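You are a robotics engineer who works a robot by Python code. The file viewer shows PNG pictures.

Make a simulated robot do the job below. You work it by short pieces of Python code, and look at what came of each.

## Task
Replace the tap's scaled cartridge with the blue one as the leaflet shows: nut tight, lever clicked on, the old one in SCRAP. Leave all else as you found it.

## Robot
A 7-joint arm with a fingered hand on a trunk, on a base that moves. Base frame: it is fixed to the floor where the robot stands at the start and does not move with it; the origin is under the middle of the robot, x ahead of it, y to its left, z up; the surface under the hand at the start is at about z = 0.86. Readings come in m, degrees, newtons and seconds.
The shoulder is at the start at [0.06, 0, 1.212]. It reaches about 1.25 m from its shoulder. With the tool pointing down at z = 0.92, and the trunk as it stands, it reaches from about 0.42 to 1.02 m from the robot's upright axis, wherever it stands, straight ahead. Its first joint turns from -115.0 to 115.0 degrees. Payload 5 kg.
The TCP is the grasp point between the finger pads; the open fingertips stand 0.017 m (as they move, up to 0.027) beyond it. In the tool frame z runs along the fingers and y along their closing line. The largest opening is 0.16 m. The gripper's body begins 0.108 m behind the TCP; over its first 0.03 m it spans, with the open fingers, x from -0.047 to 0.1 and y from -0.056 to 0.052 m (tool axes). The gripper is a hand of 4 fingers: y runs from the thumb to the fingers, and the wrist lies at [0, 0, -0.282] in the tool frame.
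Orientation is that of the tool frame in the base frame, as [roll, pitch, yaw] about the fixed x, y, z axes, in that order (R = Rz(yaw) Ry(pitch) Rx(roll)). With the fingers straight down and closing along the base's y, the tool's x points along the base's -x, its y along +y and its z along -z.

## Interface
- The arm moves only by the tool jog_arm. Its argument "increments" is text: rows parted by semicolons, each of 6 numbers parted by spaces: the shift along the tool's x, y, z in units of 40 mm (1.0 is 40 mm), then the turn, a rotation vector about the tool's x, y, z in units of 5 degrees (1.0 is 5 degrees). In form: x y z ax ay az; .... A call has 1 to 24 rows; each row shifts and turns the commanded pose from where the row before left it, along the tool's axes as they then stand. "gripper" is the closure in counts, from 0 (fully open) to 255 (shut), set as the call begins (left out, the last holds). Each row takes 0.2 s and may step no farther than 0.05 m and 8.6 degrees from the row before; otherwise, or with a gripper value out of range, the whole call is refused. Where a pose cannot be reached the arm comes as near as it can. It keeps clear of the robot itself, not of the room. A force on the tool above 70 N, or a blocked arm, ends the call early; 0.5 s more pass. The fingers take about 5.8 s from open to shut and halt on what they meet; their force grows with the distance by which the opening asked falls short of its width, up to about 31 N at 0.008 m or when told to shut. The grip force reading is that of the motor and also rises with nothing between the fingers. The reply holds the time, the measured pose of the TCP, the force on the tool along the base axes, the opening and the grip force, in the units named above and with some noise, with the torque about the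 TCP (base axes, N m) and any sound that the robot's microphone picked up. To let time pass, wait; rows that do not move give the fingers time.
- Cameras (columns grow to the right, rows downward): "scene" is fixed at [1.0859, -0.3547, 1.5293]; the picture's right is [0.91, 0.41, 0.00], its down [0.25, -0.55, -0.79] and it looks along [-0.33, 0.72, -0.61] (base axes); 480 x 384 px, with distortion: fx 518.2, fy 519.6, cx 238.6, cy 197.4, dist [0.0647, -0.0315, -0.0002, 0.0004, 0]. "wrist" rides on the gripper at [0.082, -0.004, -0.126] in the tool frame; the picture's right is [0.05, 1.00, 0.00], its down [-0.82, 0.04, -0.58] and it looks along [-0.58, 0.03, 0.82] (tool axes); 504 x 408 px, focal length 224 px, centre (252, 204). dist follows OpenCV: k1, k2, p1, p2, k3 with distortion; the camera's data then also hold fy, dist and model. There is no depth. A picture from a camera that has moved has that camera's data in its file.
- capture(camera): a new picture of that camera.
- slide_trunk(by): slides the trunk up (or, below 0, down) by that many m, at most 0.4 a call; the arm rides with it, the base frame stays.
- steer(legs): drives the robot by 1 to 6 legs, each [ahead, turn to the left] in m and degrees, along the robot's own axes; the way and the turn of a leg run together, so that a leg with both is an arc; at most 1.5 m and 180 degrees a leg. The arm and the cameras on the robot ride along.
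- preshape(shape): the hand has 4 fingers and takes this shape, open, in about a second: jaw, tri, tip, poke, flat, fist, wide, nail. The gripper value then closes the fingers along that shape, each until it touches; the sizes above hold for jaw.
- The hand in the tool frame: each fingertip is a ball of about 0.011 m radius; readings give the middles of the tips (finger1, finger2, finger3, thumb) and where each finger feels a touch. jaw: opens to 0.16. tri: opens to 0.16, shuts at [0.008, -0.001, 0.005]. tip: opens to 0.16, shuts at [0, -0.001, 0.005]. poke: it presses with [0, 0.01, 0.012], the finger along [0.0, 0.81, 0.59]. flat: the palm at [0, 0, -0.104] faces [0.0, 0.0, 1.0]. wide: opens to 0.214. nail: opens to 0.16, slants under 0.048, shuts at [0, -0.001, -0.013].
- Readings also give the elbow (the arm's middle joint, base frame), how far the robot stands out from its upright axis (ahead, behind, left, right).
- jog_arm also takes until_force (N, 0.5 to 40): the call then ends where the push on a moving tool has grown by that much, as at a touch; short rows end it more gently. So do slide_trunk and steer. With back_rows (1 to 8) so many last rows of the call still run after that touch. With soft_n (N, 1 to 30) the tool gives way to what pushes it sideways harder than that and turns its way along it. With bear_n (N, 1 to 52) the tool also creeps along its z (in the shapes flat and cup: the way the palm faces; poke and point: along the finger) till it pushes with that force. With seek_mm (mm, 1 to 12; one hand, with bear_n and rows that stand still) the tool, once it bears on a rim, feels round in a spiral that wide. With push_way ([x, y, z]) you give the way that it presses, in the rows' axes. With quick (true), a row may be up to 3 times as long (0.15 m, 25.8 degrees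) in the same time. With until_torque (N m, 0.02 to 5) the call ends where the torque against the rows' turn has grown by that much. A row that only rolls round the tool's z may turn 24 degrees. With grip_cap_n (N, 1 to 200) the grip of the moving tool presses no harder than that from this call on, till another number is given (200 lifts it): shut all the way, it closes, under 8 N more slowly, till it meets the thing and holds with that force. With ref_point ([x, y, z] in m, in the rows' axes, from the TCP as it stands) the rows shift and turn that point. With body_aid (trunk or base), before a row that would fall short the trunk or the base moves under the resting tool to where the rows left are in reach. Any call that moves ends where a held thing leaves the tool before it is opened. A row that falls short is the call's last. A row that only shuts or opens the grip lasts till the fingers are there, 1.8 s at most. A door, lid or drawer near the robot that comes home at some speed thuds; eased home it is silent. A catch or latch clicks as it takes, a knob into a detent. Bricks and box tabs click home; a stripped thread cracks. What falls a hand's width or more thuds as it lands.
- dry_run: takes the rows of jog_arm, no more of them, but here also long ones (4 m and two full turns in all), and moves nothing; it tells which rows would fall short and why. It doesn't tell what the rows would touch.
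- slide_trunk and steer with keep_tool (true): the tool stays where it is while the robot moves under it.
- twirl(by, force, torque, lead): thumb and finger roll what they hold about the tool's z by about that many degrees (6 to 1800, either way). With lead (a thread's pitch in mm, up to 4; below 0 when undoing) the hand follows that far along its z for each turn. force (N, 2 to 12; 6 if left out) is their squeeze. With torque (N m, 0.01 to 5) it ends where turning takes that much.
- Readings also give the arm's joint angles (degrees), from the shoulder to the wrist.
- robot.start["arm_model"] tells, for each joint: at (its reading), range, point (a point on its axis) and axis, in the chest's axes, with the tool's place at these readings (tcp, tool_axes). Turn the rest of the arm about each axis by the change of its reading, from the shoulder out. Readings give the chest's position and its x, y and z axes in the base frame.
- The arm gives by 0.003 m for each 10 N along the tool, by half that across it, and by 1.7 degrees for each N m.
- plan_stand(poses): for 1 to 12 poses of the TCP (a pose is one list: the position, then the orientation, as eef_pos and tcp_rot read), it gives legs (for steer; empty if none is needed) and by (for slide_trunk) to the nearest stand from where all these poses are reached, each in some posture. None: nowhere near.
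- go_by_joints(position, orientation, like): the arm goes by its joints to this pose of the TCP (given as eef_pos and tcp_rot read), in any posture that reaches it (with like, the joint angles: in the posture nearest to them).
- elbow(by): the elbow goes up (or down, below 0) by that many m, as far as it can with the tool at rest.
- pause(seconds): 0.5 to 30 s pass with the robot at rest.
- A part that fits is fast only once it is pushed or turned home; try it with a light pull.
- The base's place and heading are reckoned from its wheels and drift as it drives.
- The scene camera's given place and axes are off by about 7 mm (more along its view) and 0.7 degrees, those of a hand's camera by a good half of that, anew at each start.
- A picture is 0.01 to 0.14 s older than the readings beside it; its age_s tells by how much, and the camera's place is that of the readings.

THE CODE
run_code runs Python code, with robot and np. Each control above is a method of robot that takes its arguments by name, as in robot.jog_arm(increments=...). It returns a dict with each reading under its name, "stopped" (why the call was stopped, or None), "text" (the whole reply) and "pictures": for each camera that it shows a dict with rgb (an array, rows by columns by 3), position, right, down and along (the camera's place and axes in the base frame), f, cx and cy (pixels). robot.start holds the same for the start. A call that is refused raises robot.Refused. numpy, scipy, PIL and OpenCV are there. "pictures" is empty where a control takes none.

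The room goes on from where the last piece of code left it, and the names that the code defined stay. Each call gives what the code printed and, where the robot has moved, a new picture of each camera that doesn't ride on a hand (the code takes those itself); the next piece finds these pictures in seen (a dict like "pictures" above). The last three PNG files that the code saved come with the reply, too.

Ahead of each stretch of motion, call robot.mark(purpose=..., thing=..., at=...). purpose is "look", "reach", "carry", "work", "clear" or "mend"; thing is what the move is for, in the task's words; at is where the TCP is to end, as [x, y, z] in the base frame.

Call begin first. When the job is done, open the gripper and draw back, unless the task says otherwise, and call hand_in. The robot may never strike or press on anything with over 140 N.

Request:
begin()

```text
The code runs in /workdir/runs/start0.
time_s: 0.0
eef_pos: [0.7235, -0.0223, 1.1019]
tcp_rot: [-180.0, 0.0, -180.0]
force: [-1.3, -0.2, -0.4]
ft_torque: [0.0, 0.02, -0.01]
width: 0.1603
gripper_force: 0.0
shape: jaw
fingertips: [[0.0301, 0.09, 0.0071], [0.0006, 0.09, 0.0071], [-0.0298, 0.0904, 0.0068], [0.0005, -0.0919, 0.0037]]
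joint angles: [15.9, 29.3, 18.5, 99.6, -11.3, 52.9, -82.7]
elbow: [0.3323, -0.0644, 1.6265]
trunk travel left (down, up): [-0.567, 0.423]
robot x, y, heading: [0.0021, 0.0016, 0.0]
stands out: [0.782, 0.31, 0.35, 0.35]
chest position: [0.0001, -0.0, 1.2116]
chest axes: [[1.0, 0.0, -0.0001], [0.0, 1.0, 0.0], [0.0001, 0.0, 1.0]]
at 0 s; pictures: scene
```

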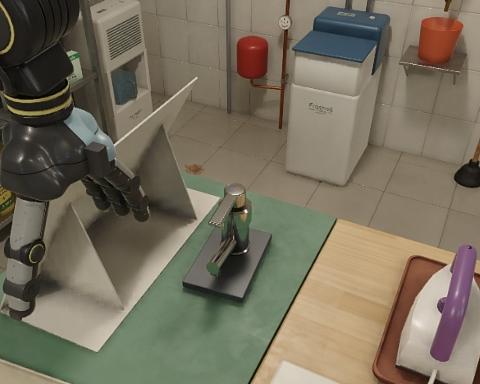

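```python
from PIL import Image
import cv2
print(robot.start.keys())
print(robot.start['arm_model'])
def save(p,name,scale=2):
    im=Image.fromarray(p['rgb']); im=im.resize((im.width*scale,im.height*scale),Image.LANCZOS); im.save(name)
w=robot.capture(camera='wrist'); print(w['text'])
pw=w['pictures']['wrist']; print({k:v for k,v in pw.items() if k!='rgb'})
save(pw,'w0.png',3)
s=robot.capture(camera='scene'); ps=s['pictures']['scene']; print({k:v for k,v in ps.items() if k!='rgb'})
save(ps,'s0.png',3)
```

```text
dict_keys(['stopped', 'text', 'time_s', 'eef_pos', 'tcp_rot', 'force', 'ft_torque', 'width', 'gripper_force', 'shape', 'fingertips', 'joint angles', 'elbow', 'trunk travel left (down, up)', 'robot x, y, heading', 'stands out', 'chest position', 'chest axes', 'pictures', 'arm_model'])
{'at': [15.86, 29.26, 18.54, 99.64, -11.29, 52.92, -82.69], 'range': [[-112.0, 112.0], [-18.0, 155.0], [-147.0, 147.0], [2.0, 147.0], [-164.0, 164.0], [-115.0, 115.0], [-172.0, 172.0]], 'point': [[0.0599, -0.0001, -0.0999], [0.0599, -0.0001, 0.0001], [0.1303, -0.0201, 0.1307], [0.3327, -0.0633, 0.4156], [0.4758, -0.0535, 0.3605], [0.7238, -0.0218, 0.1716], [0.7238, -0.0218, 0.1016]], 'axis': [[0.0001, 0.0, -1.0], [0.2733, 0.9619, 0.0001], [0.4701, -0.1336, 0.8725], [-0.0078, 0.9878, 0.1555], [0.7914, 0.1012, -0.6028], [-0.1273, 0.9919, -0.0007], [0.0003, -0.0007, -1.0]], 'slides': [False, False, False, False, False, False, False], 'tcp': [0.7239, -0.022, -0.1101], 'tool_axes': [[-1.0, -0.0001, -0.0003], [-0.0001, 1.0, -0.0007], [0.0003, -0.0007, -1.0]]}
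taken
{'position': array([ 0.6409, -0.0283,  1.2271]), 'right': array([-0.0516,  0.9987, -0.0023]), 'down': array([0.8152, 0.0434, 0.5775]), 'along': array([ 0.5769,  0.0279, -0.8164]), 'f': 224.0, 'cx': 252.0, 'cy': 204.0, 'age_s': 0.091}
{'position': array([ 1.0859, -0.3547,  1.5293]), 'right': array([0.911 , 0.4123, 0.    ]), 'down': array([ 0.2506, -0.5537, -0.7941]), 'along': array([-0.3274,  0.7234, -0.6078]), 'f': 518.2, 'cx': 238.6, 'cy': 197.4, 'fy': 519.6, 'dist': array([ 0.0647, -0.0315, -0.0002,  0.0004,  0.    ]), 'model': 'radial', 'age_s': 0.101}
at 0 s; pictures: w0.png, s0.png
```

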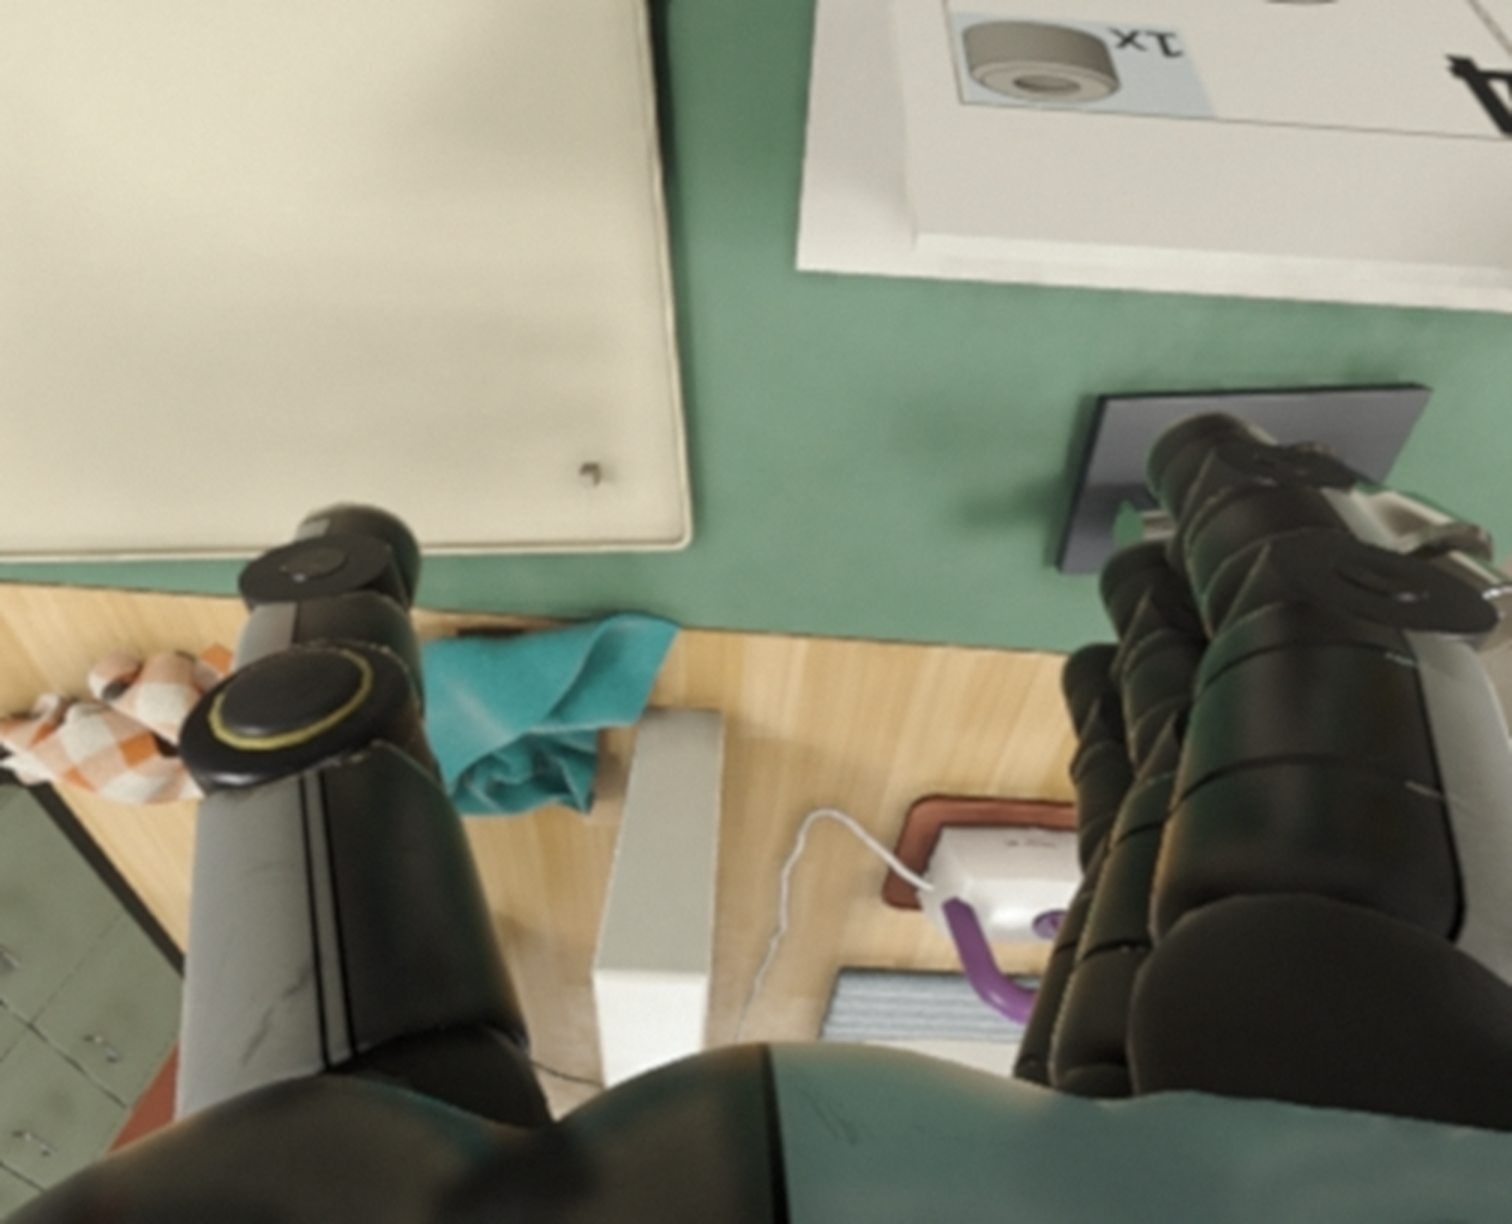

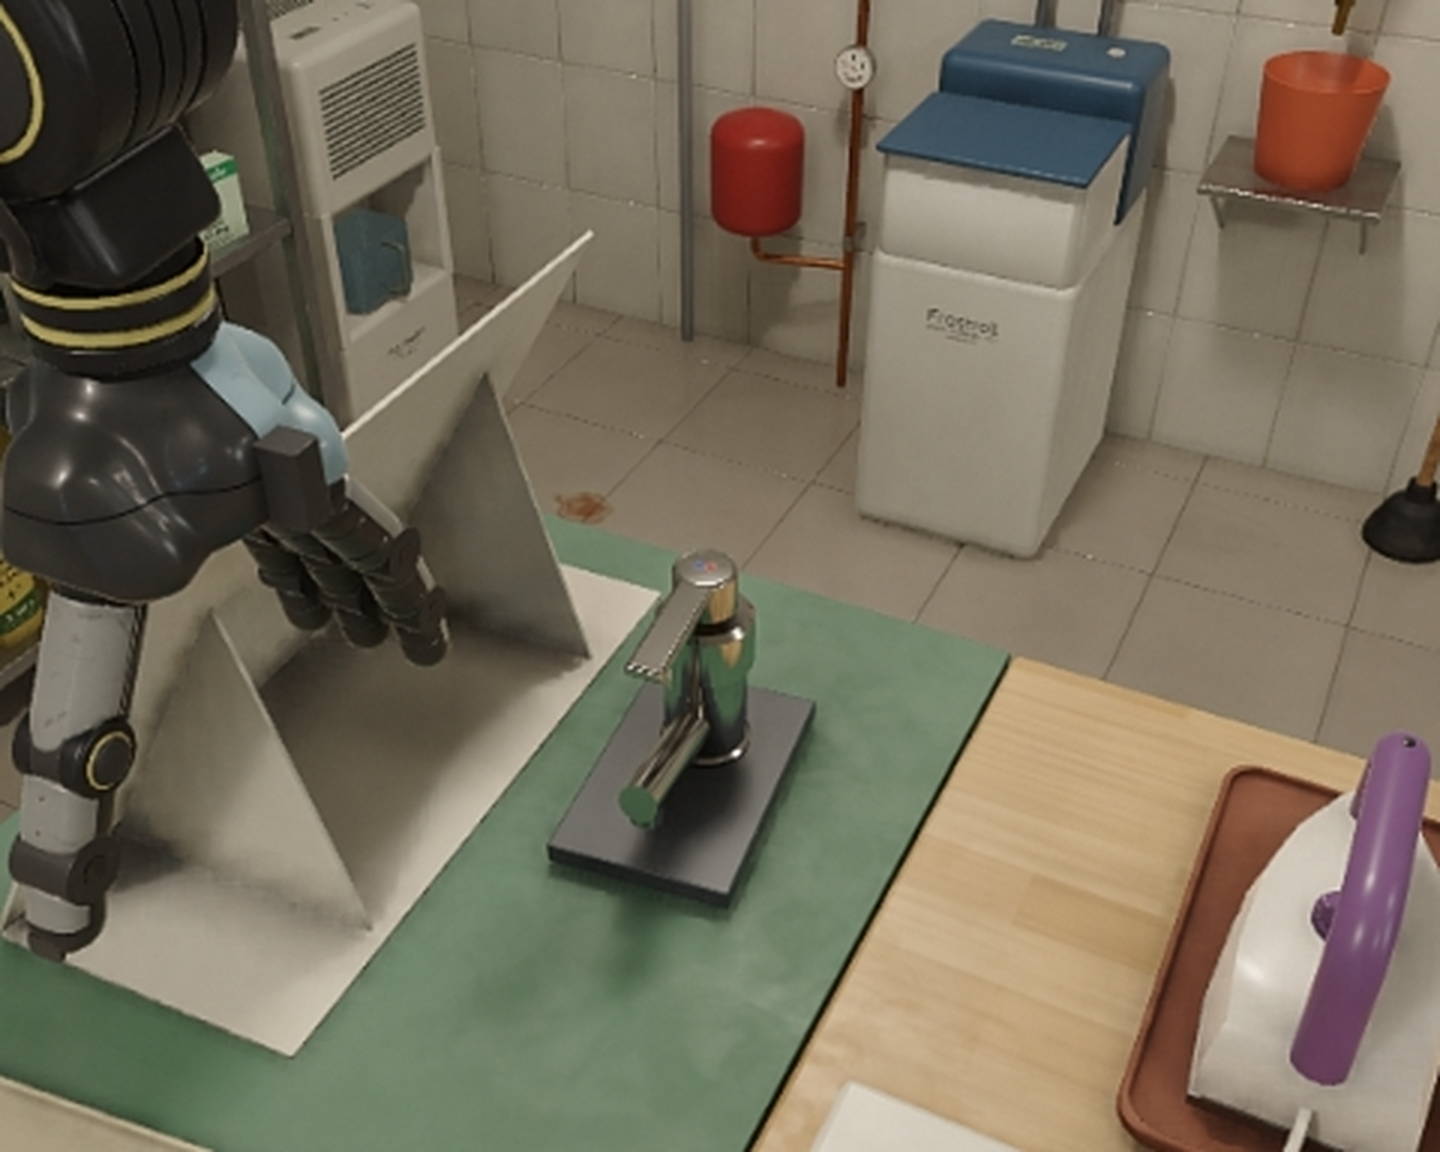

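```python
from scipy.spatial.transform import Rotation as Rot
np.set_printoptions(precision=4,suppress=True,linewidth=150)
def ray(p,u,v):
    if 'dist' in p:
        K=np.array([[p['f'],0,p['cx']],[0,p['fy'],p['cy']],[0,0,1]])
        x,y=cv2.undistortPoints(np.array([[[u,v]]],float),K,np.array(p['dist'],float))[0,0]
    else:
        x=(u-p['cx'])/p['f']; y=(v-p['cy'])/p['f']
    d=np.array(p['along'])+x*np.array(p['right'])+y*np.array(p['down'])
    return np.array(p['position']),d/np.linalg.norm(d)
def onz(p,u,v,z):
    o,d=ray(p,u,v); return o+d*(z-o[2])/d[2]
def proj(p,P):
    q=np.array(P,float)-p['position']; x=q@p['right']/(q@p['along']); y=q@p['down']/(q@p['along'])
    if 'dist' in p:
        k1,k2,p1,p2,k3=p['dist']; r2=x*x+y*y; s=1+k1*r2+k2*r2*r2+k3*r2**3
        x,y=x*s+2*p1*x*y+p2*(r2+2*x*x), y*s+p1*(r2+2*y*y)+2*p2*x*y
        return np.array([p['cx']+p['f']*x,p['cy']+p['fy']*y])
    return np.array([p['cx']+p['f']*x,p['cy']+p['f']*y])
def tri(*obs):
    A=np.zeros((3,3));b=np.zeros(3);rs=[]
    for p,u,v in obs:
        o,d=ray(p,u,v);M=np.eye(3)-np.outer(d,d);A+=M;b+=M@o;rs.append((o,M))
    X=np.linalg.solve(A,b); return X,[float(np.linalg.norm(M@(X-o))) for o,M in rs]
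c=lambda x,s=3:(x+0.5)/s-0.5
print('plate corners scene',[onz(ps,c(u),c(v),0.872) for u,v in [(550,847),(728,893),(815,700)]])
print('plate corners wrist',[onz(pw,c(u),c(v),0.872) for u,v in [(1108,397),(1068,572),(1430,388)]])
print(tri((ps,c(550),c(847)),(pw,c(1108),c(397))),tri((ps,c(728),c(893)),(pw,c(1068),c(572))))
print('stand base corner',tri((ps,c(293),c(1055)),(pw,c(798),c(268))))
print('stand base', [onz(ps,c(u),c(v),0.862) for u,v in [(293,1055),(660,592),(2,932)]])
print('tray corner',onz(pw,c(690),c(545),0.87),onz(pw,c(650),c(0),0.87),onz(pw,c(0),c(558),0.87),'small',onz(pw,c(590),c(472),0.865))
for z in (1.0,1.05,1.1,1.15):
    print(z,'leaflet top corners',onz(ps,c(592),c(233),z),onz(pw,c(918),c(237),z), 'tap top',onz(ps,c(706),c(568),z))
print('tap base',onz(ps,c(715),c(742),0.872))
```

```text
plate corners scene [array([0.7431, 0.171 , 0.872 ]), array([0.85  , 0.1815, 0.872 ]), array([0.835 , 0.3516, 0.872 ])]
plate corners wrist [array([0.7428, 0.1613, 0.872 ]), array([0.8505, 0.1747, 0.872 ]), array([0.7294, 0.3273, 0.872 ])]
(array([0.744 , 0.1648, 0.8737]), [0.00401322873256162, 0.004013228732561684]) (array([0.8508, 0.1765, 0.874 ]), [0.0026441875116506443, 0.002644187511650676])
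stand base corner (array([ 0.6923, -0.0046,  0.8695]), [0.0027844225600972025, 0.0027844225600972233])
stand base [array([0.6892, 0.0019, 0.862 ]), array([0.6893, 0.4242, 0.862 ]), array([0.4968, 0.0035, 0.862 ])]
tray corner [ 0.8449 -0.0594  0.87  ] [ 0.5987 -0.0737  0.87  ] [ 0.8766 -0.4848  0.87  ] small [ 0.8027 -0.1169  0.865 ]
1.0 leaflet top corners [0.5155 0.6639 1.    ] [0.6625 0.0201 1.    ] tap top [0.7854 0.2943 1.    ]
1.05 leaflet top corners [0.5694 0.5677 1.05  ] [0.6577 0.0094 1.05  ] tap top [0.8138 0.233  1.05  ]
1.1 leaflet top corners [0.6233 0.4715 1.1   ] [ 0.653  -0.0012  1.1   ] tap top [0.8422 0.1717 1.1   ]
1.15 leaflet top corners [0.6772 0.3752 1.15  ] [ 0.6482 -0.0119  1.15  ] tap top [0.8706 0.1104 1.15  ]
tap base [0.7931 0.2896 0.872 ]
at 0 s; pictures: none, as the robot has not moved
```

```python
from scipy.spatial.transform import Slerp
import pickle
last=robot.start
def Rof(r): return Rot.from_euler('xyz',r['tcp_rot'],degrees=True).as_matrix()
def Pof(r): return np.array(r['eef_pos'],float)
RD=np.diag([-1.,1,-1])
def Rz(a): return Rot.from_euler('z',a,degrees=True).as_matrix()
def Ry(a): return Rot.from_euler('y',a,degrees=True).as_matrix()
def Rx(a): return Rot.from_euler('x',a,degrees=True).as_matrix()
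def ori(yaw=0,pitch=0,roll=0): # pitch>0: fingers point forward (away from the camera side)
    return Rz(yaw)@Ry(-pitch)@Rx(roll)@RD
def rpy(R): return list(Rot.from_matrix(R).as_euler('xyz',degrees=True))
cmd=[Pof(last),Rof(last)]
def poses_to_rows(poses,p0,R0):
    rows=[]
    for p,R in poses:
        d=R0.T@(p-p0)/0.04; w=Rot.from_matrix(R0.T@R).as_rotvec(degrees=True)/5
        rows.append(np.r_[d,w]); p0,R0=p,R
    return rows
def txt(rows): return '; '.join(' '.join('%.5f'%v for v in r) for r in rows)
def path(wps,step=0.035,astep=7,blend=0.03,start=None):
    p0,R0=start or cmd
    pts=[(np.array(p0,float),R0)]+[(np.array(p,float),R) for p,R in wps]
    L=[max(np.linalg.norm(b[0]-a[0])/step,np.degrees(Rot.from_matrix(a[1].T@b[1]).magnitude())/astep,1e-6) for a,b in zip(pts[:-1],pts[1:])]
    T=np.r_[0,np.cumsum(L)]; n=max(1,int(np.ceil(T[-1]-1e-6)))
    sl=Slerp(T,Rot.from_matrix([q[1] for q in pts])); PP=np.array([q[0] for q in pts])
    f=lambda t:np.array([np.interp(t,T,PP[:,k]) for k in range(3)])
    out=[]
    for t in np.linspace(0,T[-1],n+1)[1:]:
        h=min(blend/step,t,T[-1]-t)
        p=np.mean([f(t+s) for s in np.linspace(-h,h,9)],0)
        out.append((p,sl(min(t,T[-1])).as_matrix()))
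    return out
def brief(r):
    print(r['text'] if r.get('stopped') else '\n'.join(l for l in r['text'].split('\n') if not l.startswith(('chest','stands','robot x','trunk','elbow'))))
def go(wps,step=0.035,astep=7,blend=0.03,dry=False,still=0,quiet=False,**kw):
    global last,cmd
    ps_=path(wps,step,astep,blend); ps_+= [ps_[-1]]*still
    rows=poses_to_rows(ps_,*cmd)
    if dry:
        k=int(np.ceil(len(ps_)/24)); sub=ps_[::-1][::k][::-1]
        print(len(rows),robot.dry_run(increments=txt(poses_to_rows(sub,*cmd)))['text']); return
    for i in range(0,len(rows),24):
        last=robot.jog_arm(increments=txt(rows[i:i+24]),**kw)
        if last['stopped']:
            cmd=[Pof(last),Rof(last)]; break
        cmd=list(ps_[min(i+24,len(rows))-1])
    if not quiet: brief(last)
    print('cmd-meas',cmd[0]-Pof(last),Rot.from_matrix(cmd[1]@Rof(last).T).as_rotvec(degrees=True))
    return last
pics={}
def shot(name,cam='wrist',scale=3,n=1,show=True):
    qs=[robot.capture(camera=cam)['pictures'][cam] for i in range(n)]
    p=dict(qs[-1]); p['rgb']=np.mean([q['rgb'] for q in qs],0).round().astype(np.uint8)
    for k in ('position','right','down','along'): p[k]=np.mean([q[k] for q in qs],0)
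    pics[name]=p
    if show: save(p,name+'.png',scale)
    return p
def crop(p,box,name,scale=8,rot=False):
    im=Image.fromarray(p['rgb']).crop(box); im=im.resize((im.width*scale,im.height*scale),Image.BICUBIC)
    if rot: im=im.rotate(180)
    im.save(name)
pics['w0']=pw;pics['s0']=ps
W1=[([0.72,-0.03,1.2],ori(0,0)),([0.62,-0.03,1.25],ori(0,6)),([0.44,0.0,1.27],ori(0,15))]
go(W1,dry=True)
go(W1+[([0.42,0.21,1.15],ori(0,35))],dry=True)
```

```text
12 every row is in reach
fingertips at the last pose, as now bent (base frame): [[0.413, 0.09, 1.255], [0.442, 0.09, 1.263], [0.471, 0.09, 1.271], [0.441, -0.092, 1.266]]
19 would fall short: row 17, 18, 19 (row 17: joint 4 at its end (1 is at the shoulder); short by 0.022 m and 2.0 degrees; the last pose is in reach with the trunk moved by -0.05 m; with body_aid the robot looks for a place from which the rows are in reach)
fingertips at the last pose, as now bent (base frame): [[0.4, 0.3, 1.127], [0.424, 0.3, 1.144], [0.449, 0.3, 1.161], [0.423, 0.118, 1.147]]
at 0 s; pictures: scene
```

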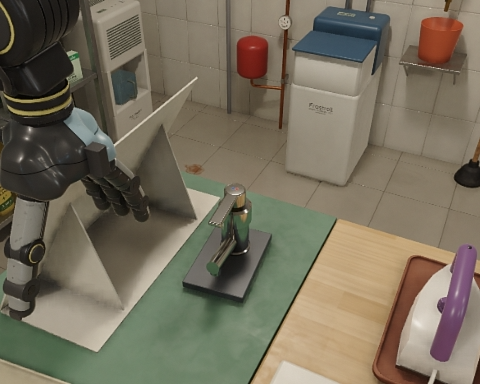

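```python
robot.mark(purpose='look',thing='leaflet',at=[0.46,0.21,1.19])
go([([0.72,-0.03,1.19],ori(0,0)),([0.63,-0.03,1.23],ori(0,4)),([0.53,0.0,1.23],ori(0,10))])
p=shot('w1',show=False,n=3); crop(p,(0,0,504,408),'w1.png',3,True)
go([([0.46,0.21,1.19],ori(0,25))],dry=True)
shot('s1','scene',n=4)
```

```text
time_s: 2.3
eef_pos: [0.5321, -0.0006, 1.2274]
tcp_rot: [-180.0, 10.1, -179.9]
force: [-0.1, -0.2, 0.0]
ft_torque: [0.01, 0.06, -0.03]
width: 0.1603
gripper_force: 0.0
shape: jaw
fingertips: [[0.03, 0.09, 0.0061], [-0.0005, 0.0903, 0.006], [-0.0299, 0.0905, 0.006], [0.0005, -0.0919, 0.0037]]
joint angles: [21.7, -4.2, 20.8, 125.8, 2.2, 48.1, -92.3]
joints allow a turn about the tool's z of: [270.0, -80.0]
cmd-meas [-0.0021  0.0006  0.0026] [-0.0001  0.1    -0.1   ]
7 every row is in reach
fingertips at the last pose, as now bent (base frame): [[0.436, 0.3, 1.171], [0.463, 0.3, 1.184], [0.49, 0.3, 1.197], [0.462, 0.118, 1.186]]
at 2 s; pictures: scene, w1.png, s1.png
```

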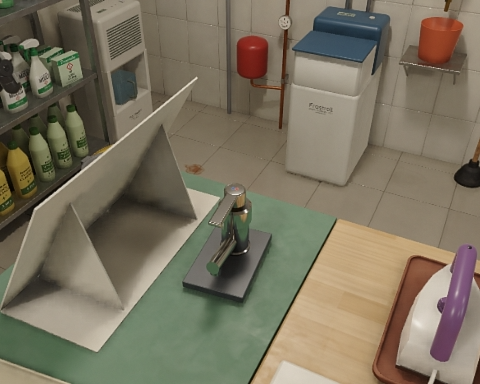

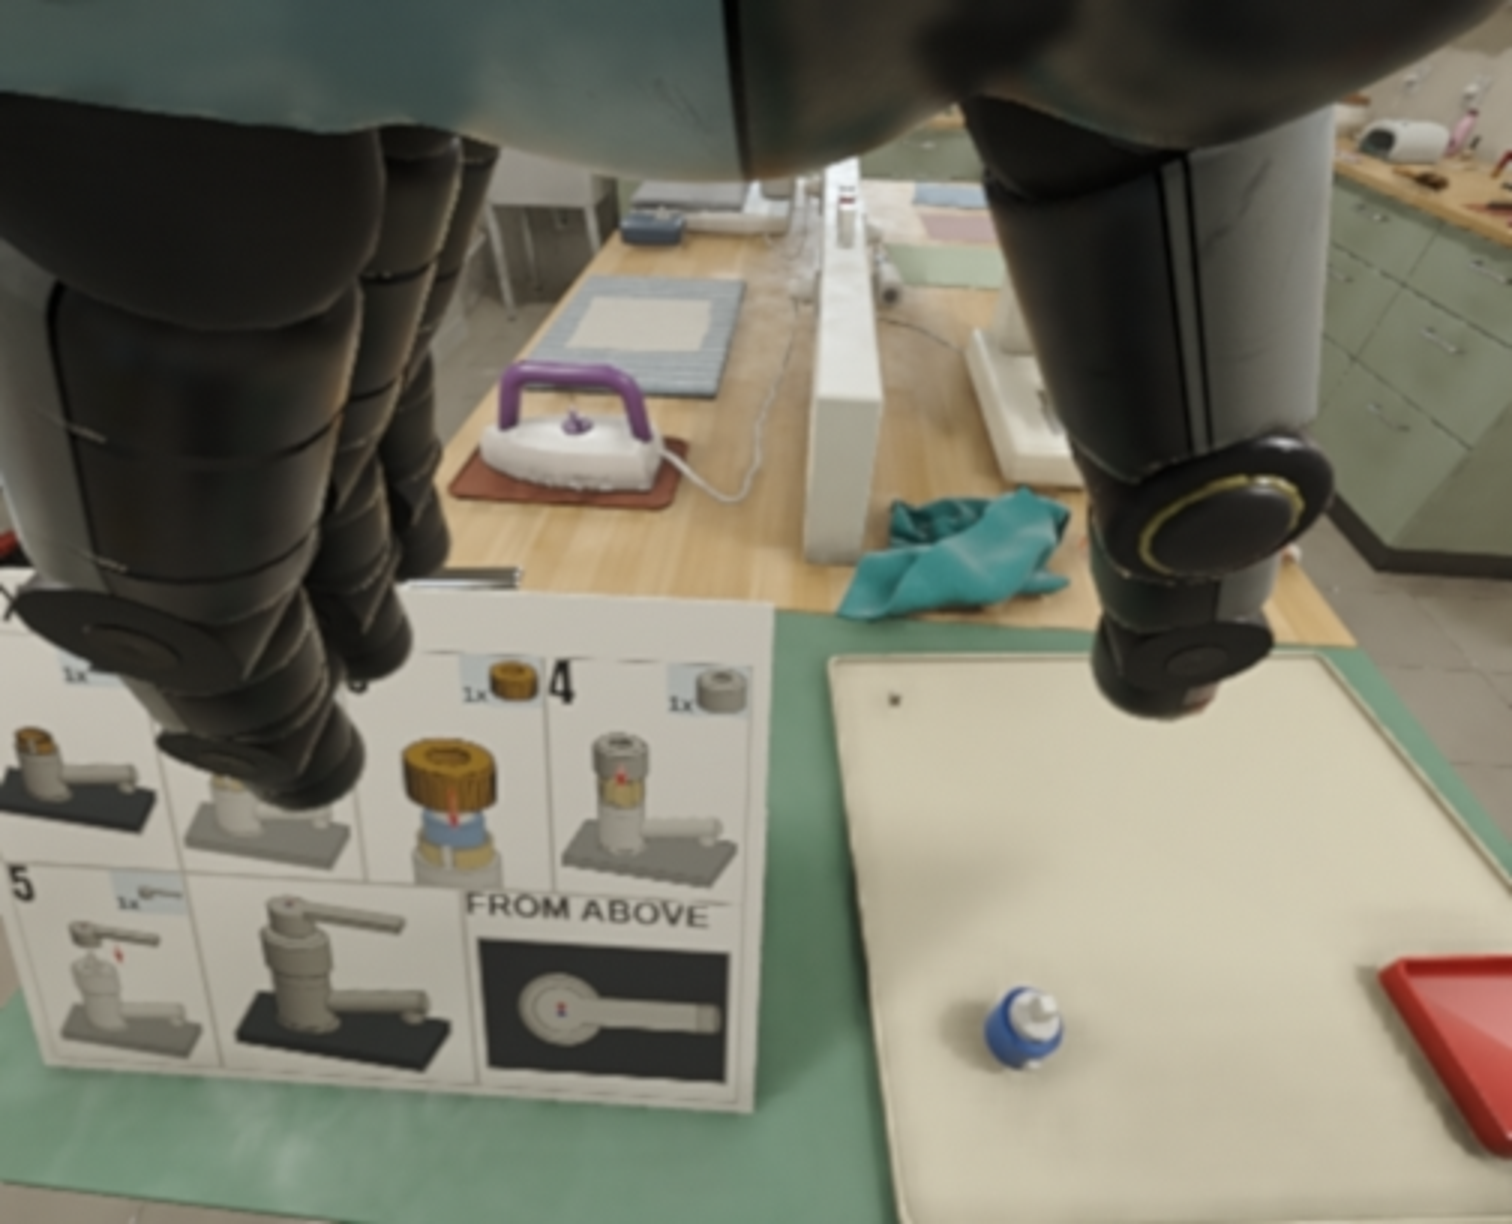

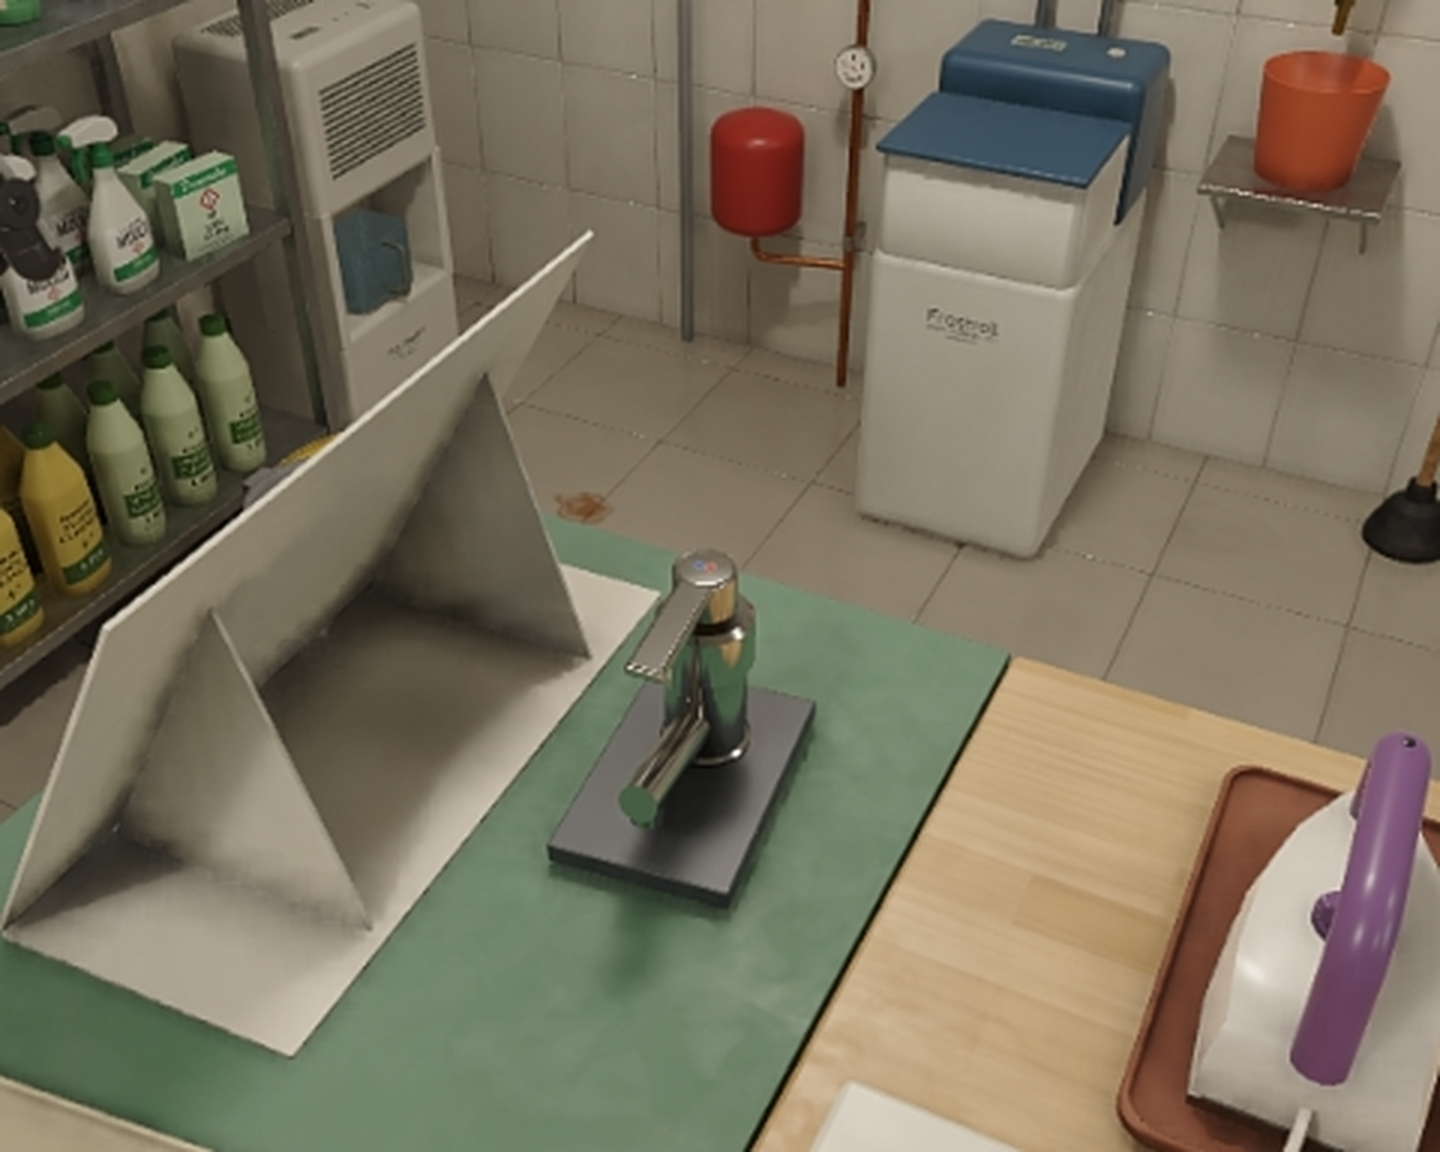

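```python
w1=pics['w1'];s1=pics['s1']
def r3(u,v,s=3): return 503-c(u,s),407-c(v,s)
print('top right',tri((w1,*r3(773,605)),(s1,c(104),c(630)),(pw,c(918),c(237))))
print('bottom right',tri((w1,*r3(753,1110)),(s1,c(2),c(932))))
print('bottom left',onz(w1,*r3(45,1065),0.862))
print('small',tri((w1,*r3(895,700)),(pw,c(590),c(472))))
print('tray corner',tri((w1,*r3(830,657)),(pw,c(690),c(547))))
print('cart',onz(w1,*r3(1020,1035),0.87),onz(w1,*r3(1044,1003),0.92))
print('red',onz(w1,*r3(1395,962),0.89),onz(w1,*r3(1505,1140),0.89))
crop(w1,(240,30,504,220),'a.png',6,True)
crop(w1,(140,40,190,90),'b.png',16,True)
crop(s1,(195,170,285,300),'c.png',10)
```

```text
top right (array([ 0.6503, -0.0042,  1.1257]), [0.0012750474801256932, 0.002717950342979101, 0.0024191698484583688])
bottom right (array([ 0.5033, -0.0034,  0.8705]), [0.0024778478344005908, 0.0024778478344005643])
bottom left [0.5017 0.4139 0.862 ]
small (array([ 0.8011, -0.115 ,  0.8681]), [0.0011560032027434775, 0.0011560032027434942])
tray corner (array([ 0.8472, -0.0588,  0.8685]), [0.0007000333803093968, 0.0007000333803094347])
cart [ 0.548  -0.1649  0.87  ] [ 0.5519 -0.1648  0.92  ]
red [ 0.5964 -0.4018  0.89  ] [ 0.5085 -0.4054  0.89  ]
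at 2 s; pictures: a.png, b.png, c.png
```

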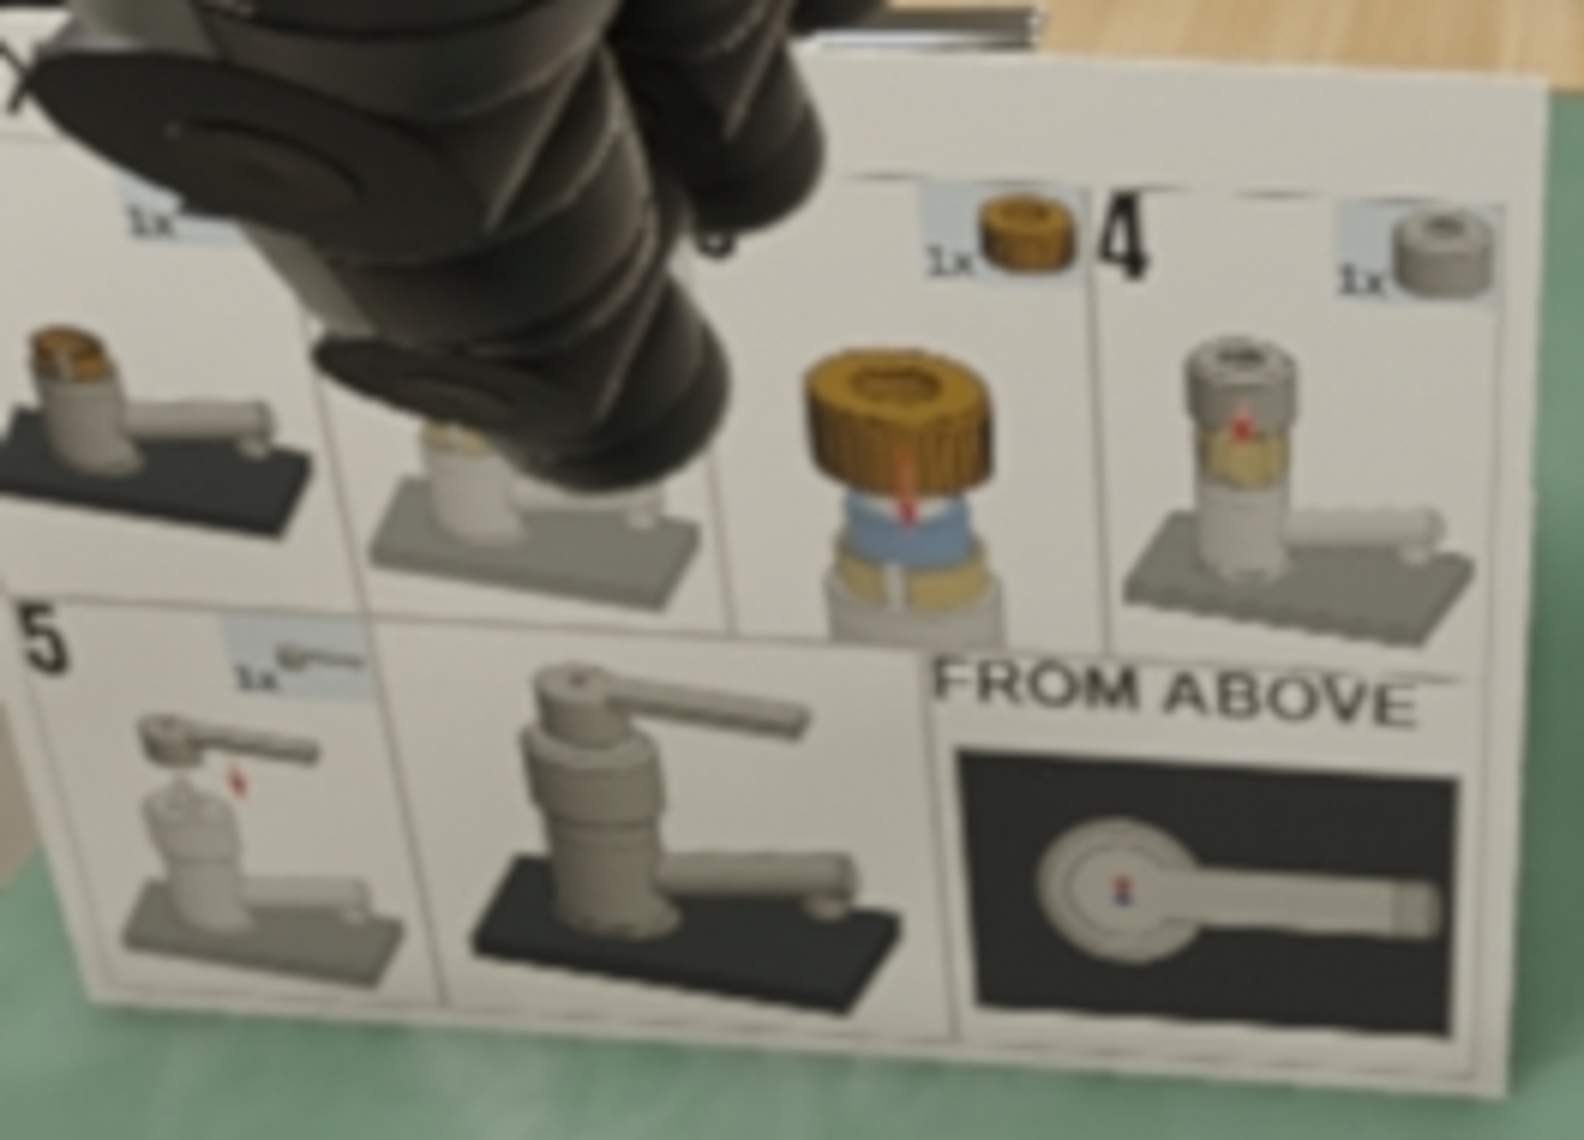

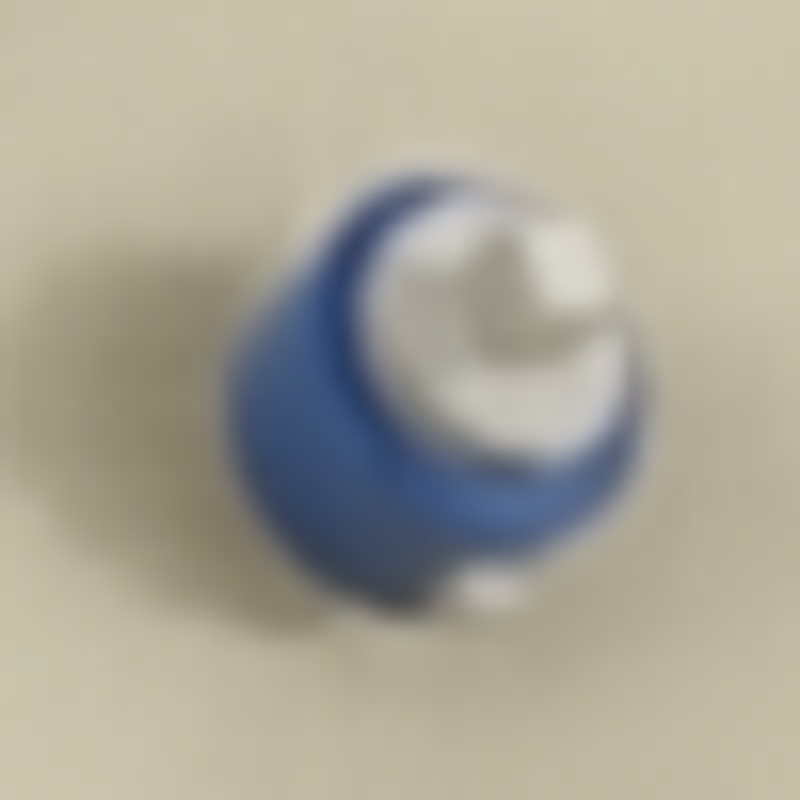

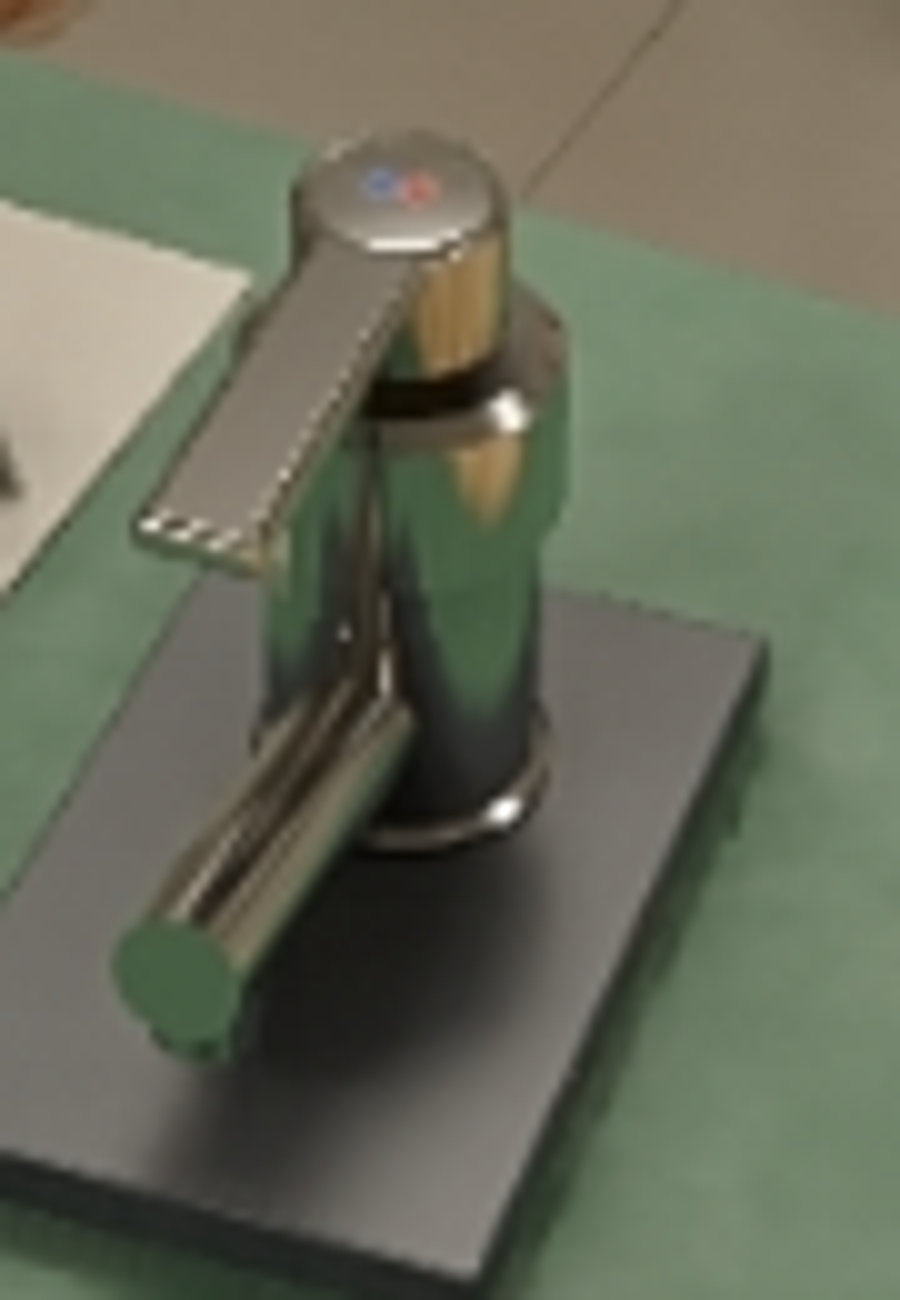

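```python
robot.mark(purpose='look',thing='leaflet',at=[0.535,0.28,1.14])
go([([0.535,0.28,1.14],ori(0,10))])
p=shot('w2',show=False,n=4); crop(p,(0,0,504,408),'w2.png',3,True)
crop(p,(130,120,380,320),'a.png',6,True)
```

```text
time_s: 4.6
eef_pos: [0.5344, 0.2828, 1.1401]
tcp_rot: [-179.9, 9.9, -180.0]
force: [-0.9, 0.2, 0.6]
ft_torque: [0.01, -0.01, -0.03]
width: 0.1603
gripper_force: 0.1
shape: jaw
fingertips: [[0.03, 0.09, 0.0061], [-0.0005, 0.0903, 0.006], [-0.0299, 0.0905, 0.006], [0.0005, -0.0919, 0.0037]]
joint angles: [-3.3, 13.4, 34.0, 120.6, -20.3, 42.0, -39.5]
joints allow a turn about the tool's z of: [220.0, -170.0]
cmd-meas [ 0.0006 -0.0028 -0.0001] [ 0.0985 -0.1     0.0173]
at 5 s; pictures: scene, w2.png, a.png
```

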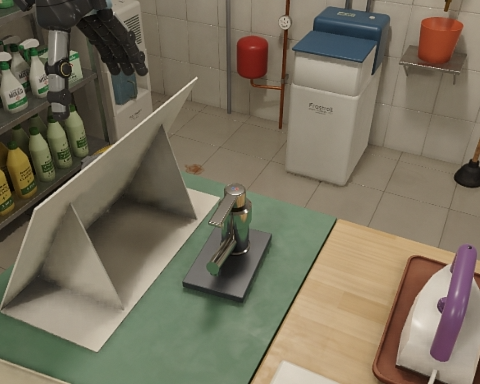

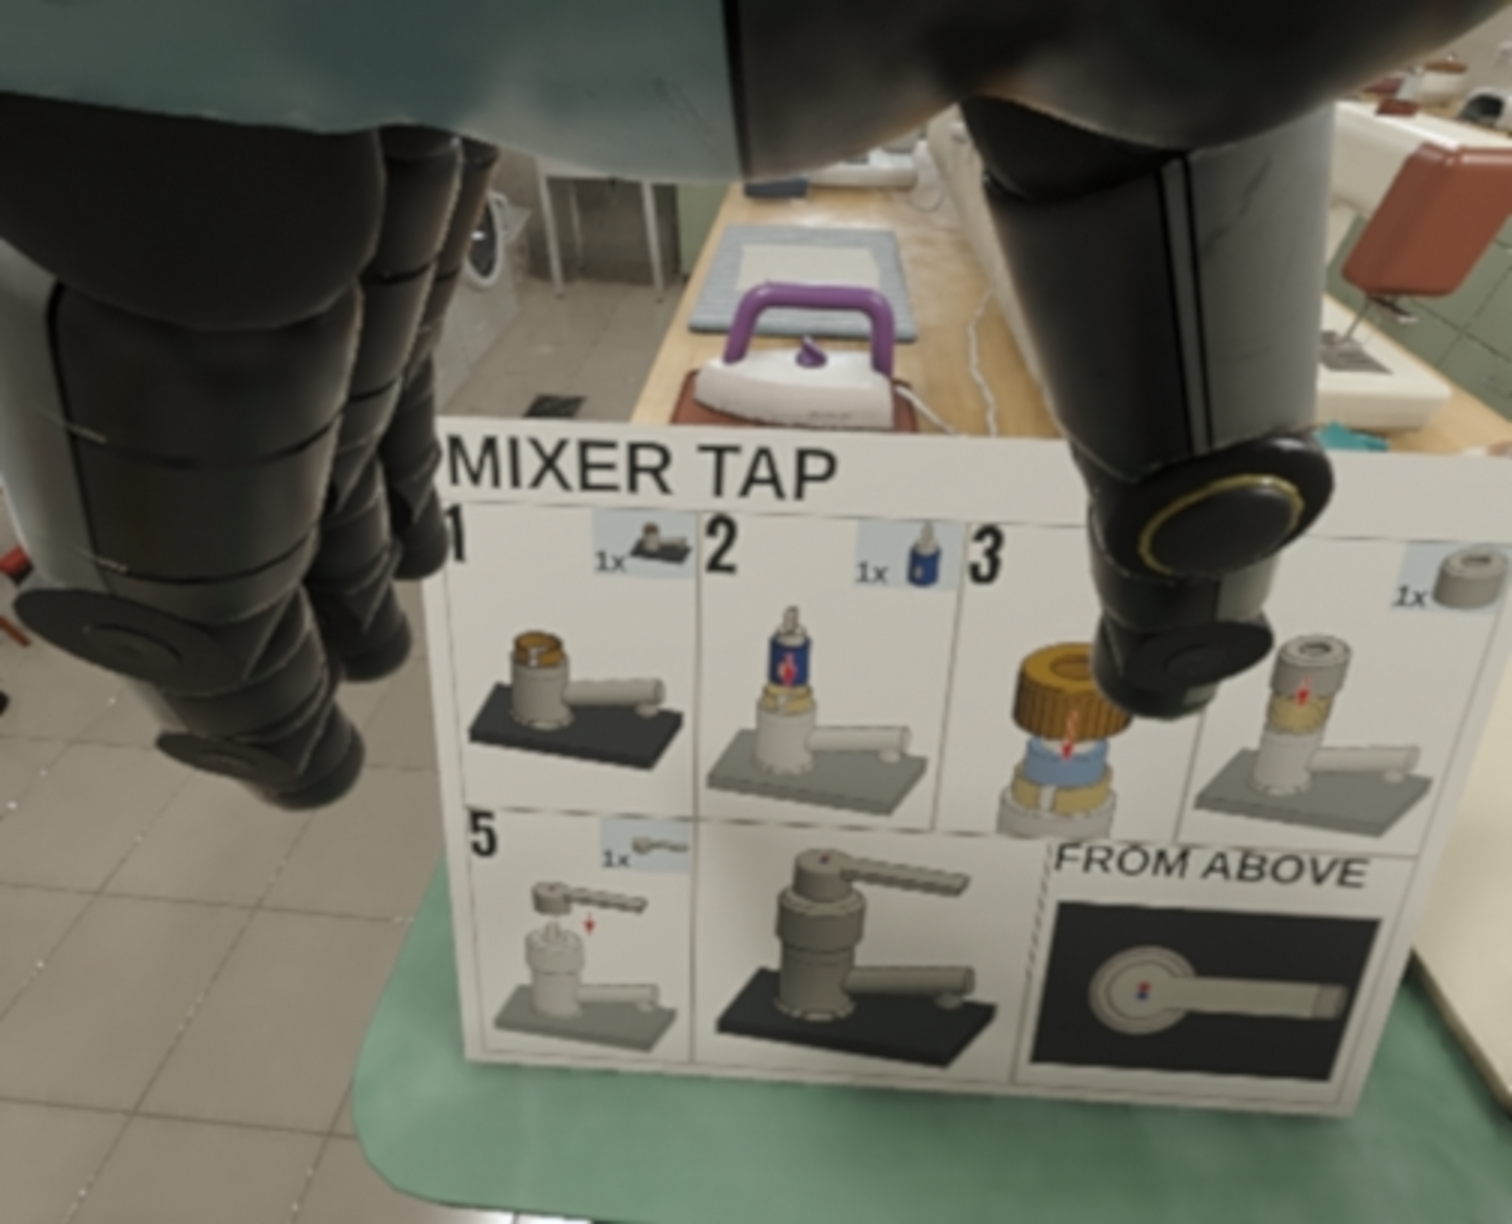

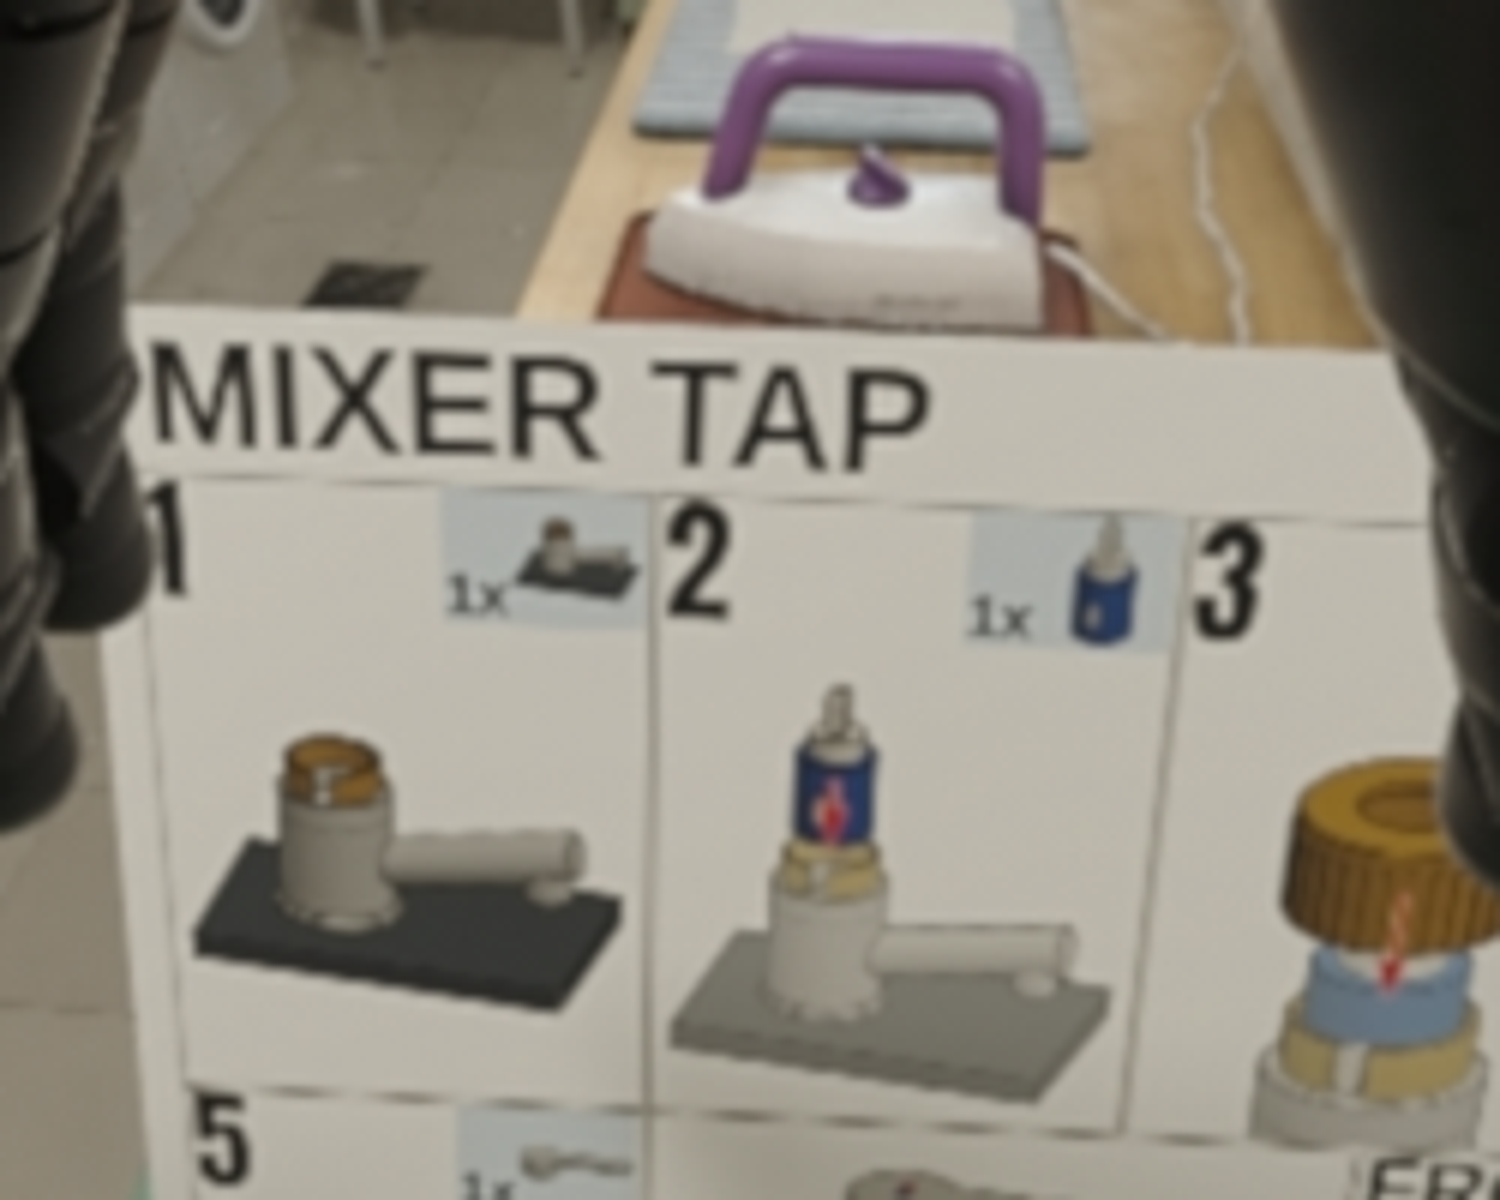

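```python
robot.mark(purpose='reach',thing='lever',at=[0.791,0.278,0.988])
last=robot.preshape(shape='tri'); brief(last)
W=[([0.56,0.28,1.195],ori(-10,6)),([0.70,0.28,1.195],ori(-60,0)),([0.79,0.28,1.17],ori(-85,0))]
go(W,dry=True)
go(W,gripper=110)
p=shot('w3',n=3)
```

```text
time_s: 5.5
eef_pos: [0.5346, 0.2826, 1.1399]
tcp_rot: [180.0, 10.0, -179.9]
force: [-0.8, 0.3, 0.1]
ft_torque: [-0.03, 0.03, 0.0]
width: 0.1603
gripper_force: 0.1
shape: tri
fingertips: [[0.03, 0.09, 0.0061], [-0.0005, 0.0903, 0.006], [-0.0309, 0.1235, -0.0147], [0.0002, -0.0932, 0.0041]]
joint angles: [-3.1, 13.3, 34.1, 120.7, -20.0, 41.7, -39.9]
13 every row is in reach
fingertips at the last pose, as now bent (base frame): [[0.877, 0.318, 1.164], [0.88, 0.288, 1.164], [0.916, 0.261, 1.184], [0.698, 0.272, 1.166]]
time_s: 8.5
eef_pos: [0.7905, 0.2802, 1.1698]
tcp_rot: [-180.0, -0.1, 95.1]
force: [0.3, 0.2, -0.5]
ft_torque: [0.0, -0.01, -0.01]
width: 0.0915
gripper_force: 0.1
shape: tri
fingertips: [[0.0306, 0.0565, 0.006], [-0.0008, 0.0564, 0.0062], [-0.0303, 0.1253, -0.0151], [-0.0001, -0.0592, 0.004]]
joint angles: [-11.2, 38.4, 16.1, 74.0, -10.5, 69.0, 22.7]
joints allow a turn about the tool's z of: [180.0, -220.0]
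cmd-meas [-0.0005 -0.0002  0.0002] [-0.0996 -0.0088 -0.1   ]
at 8 s; pictures: scene, w3.png
```

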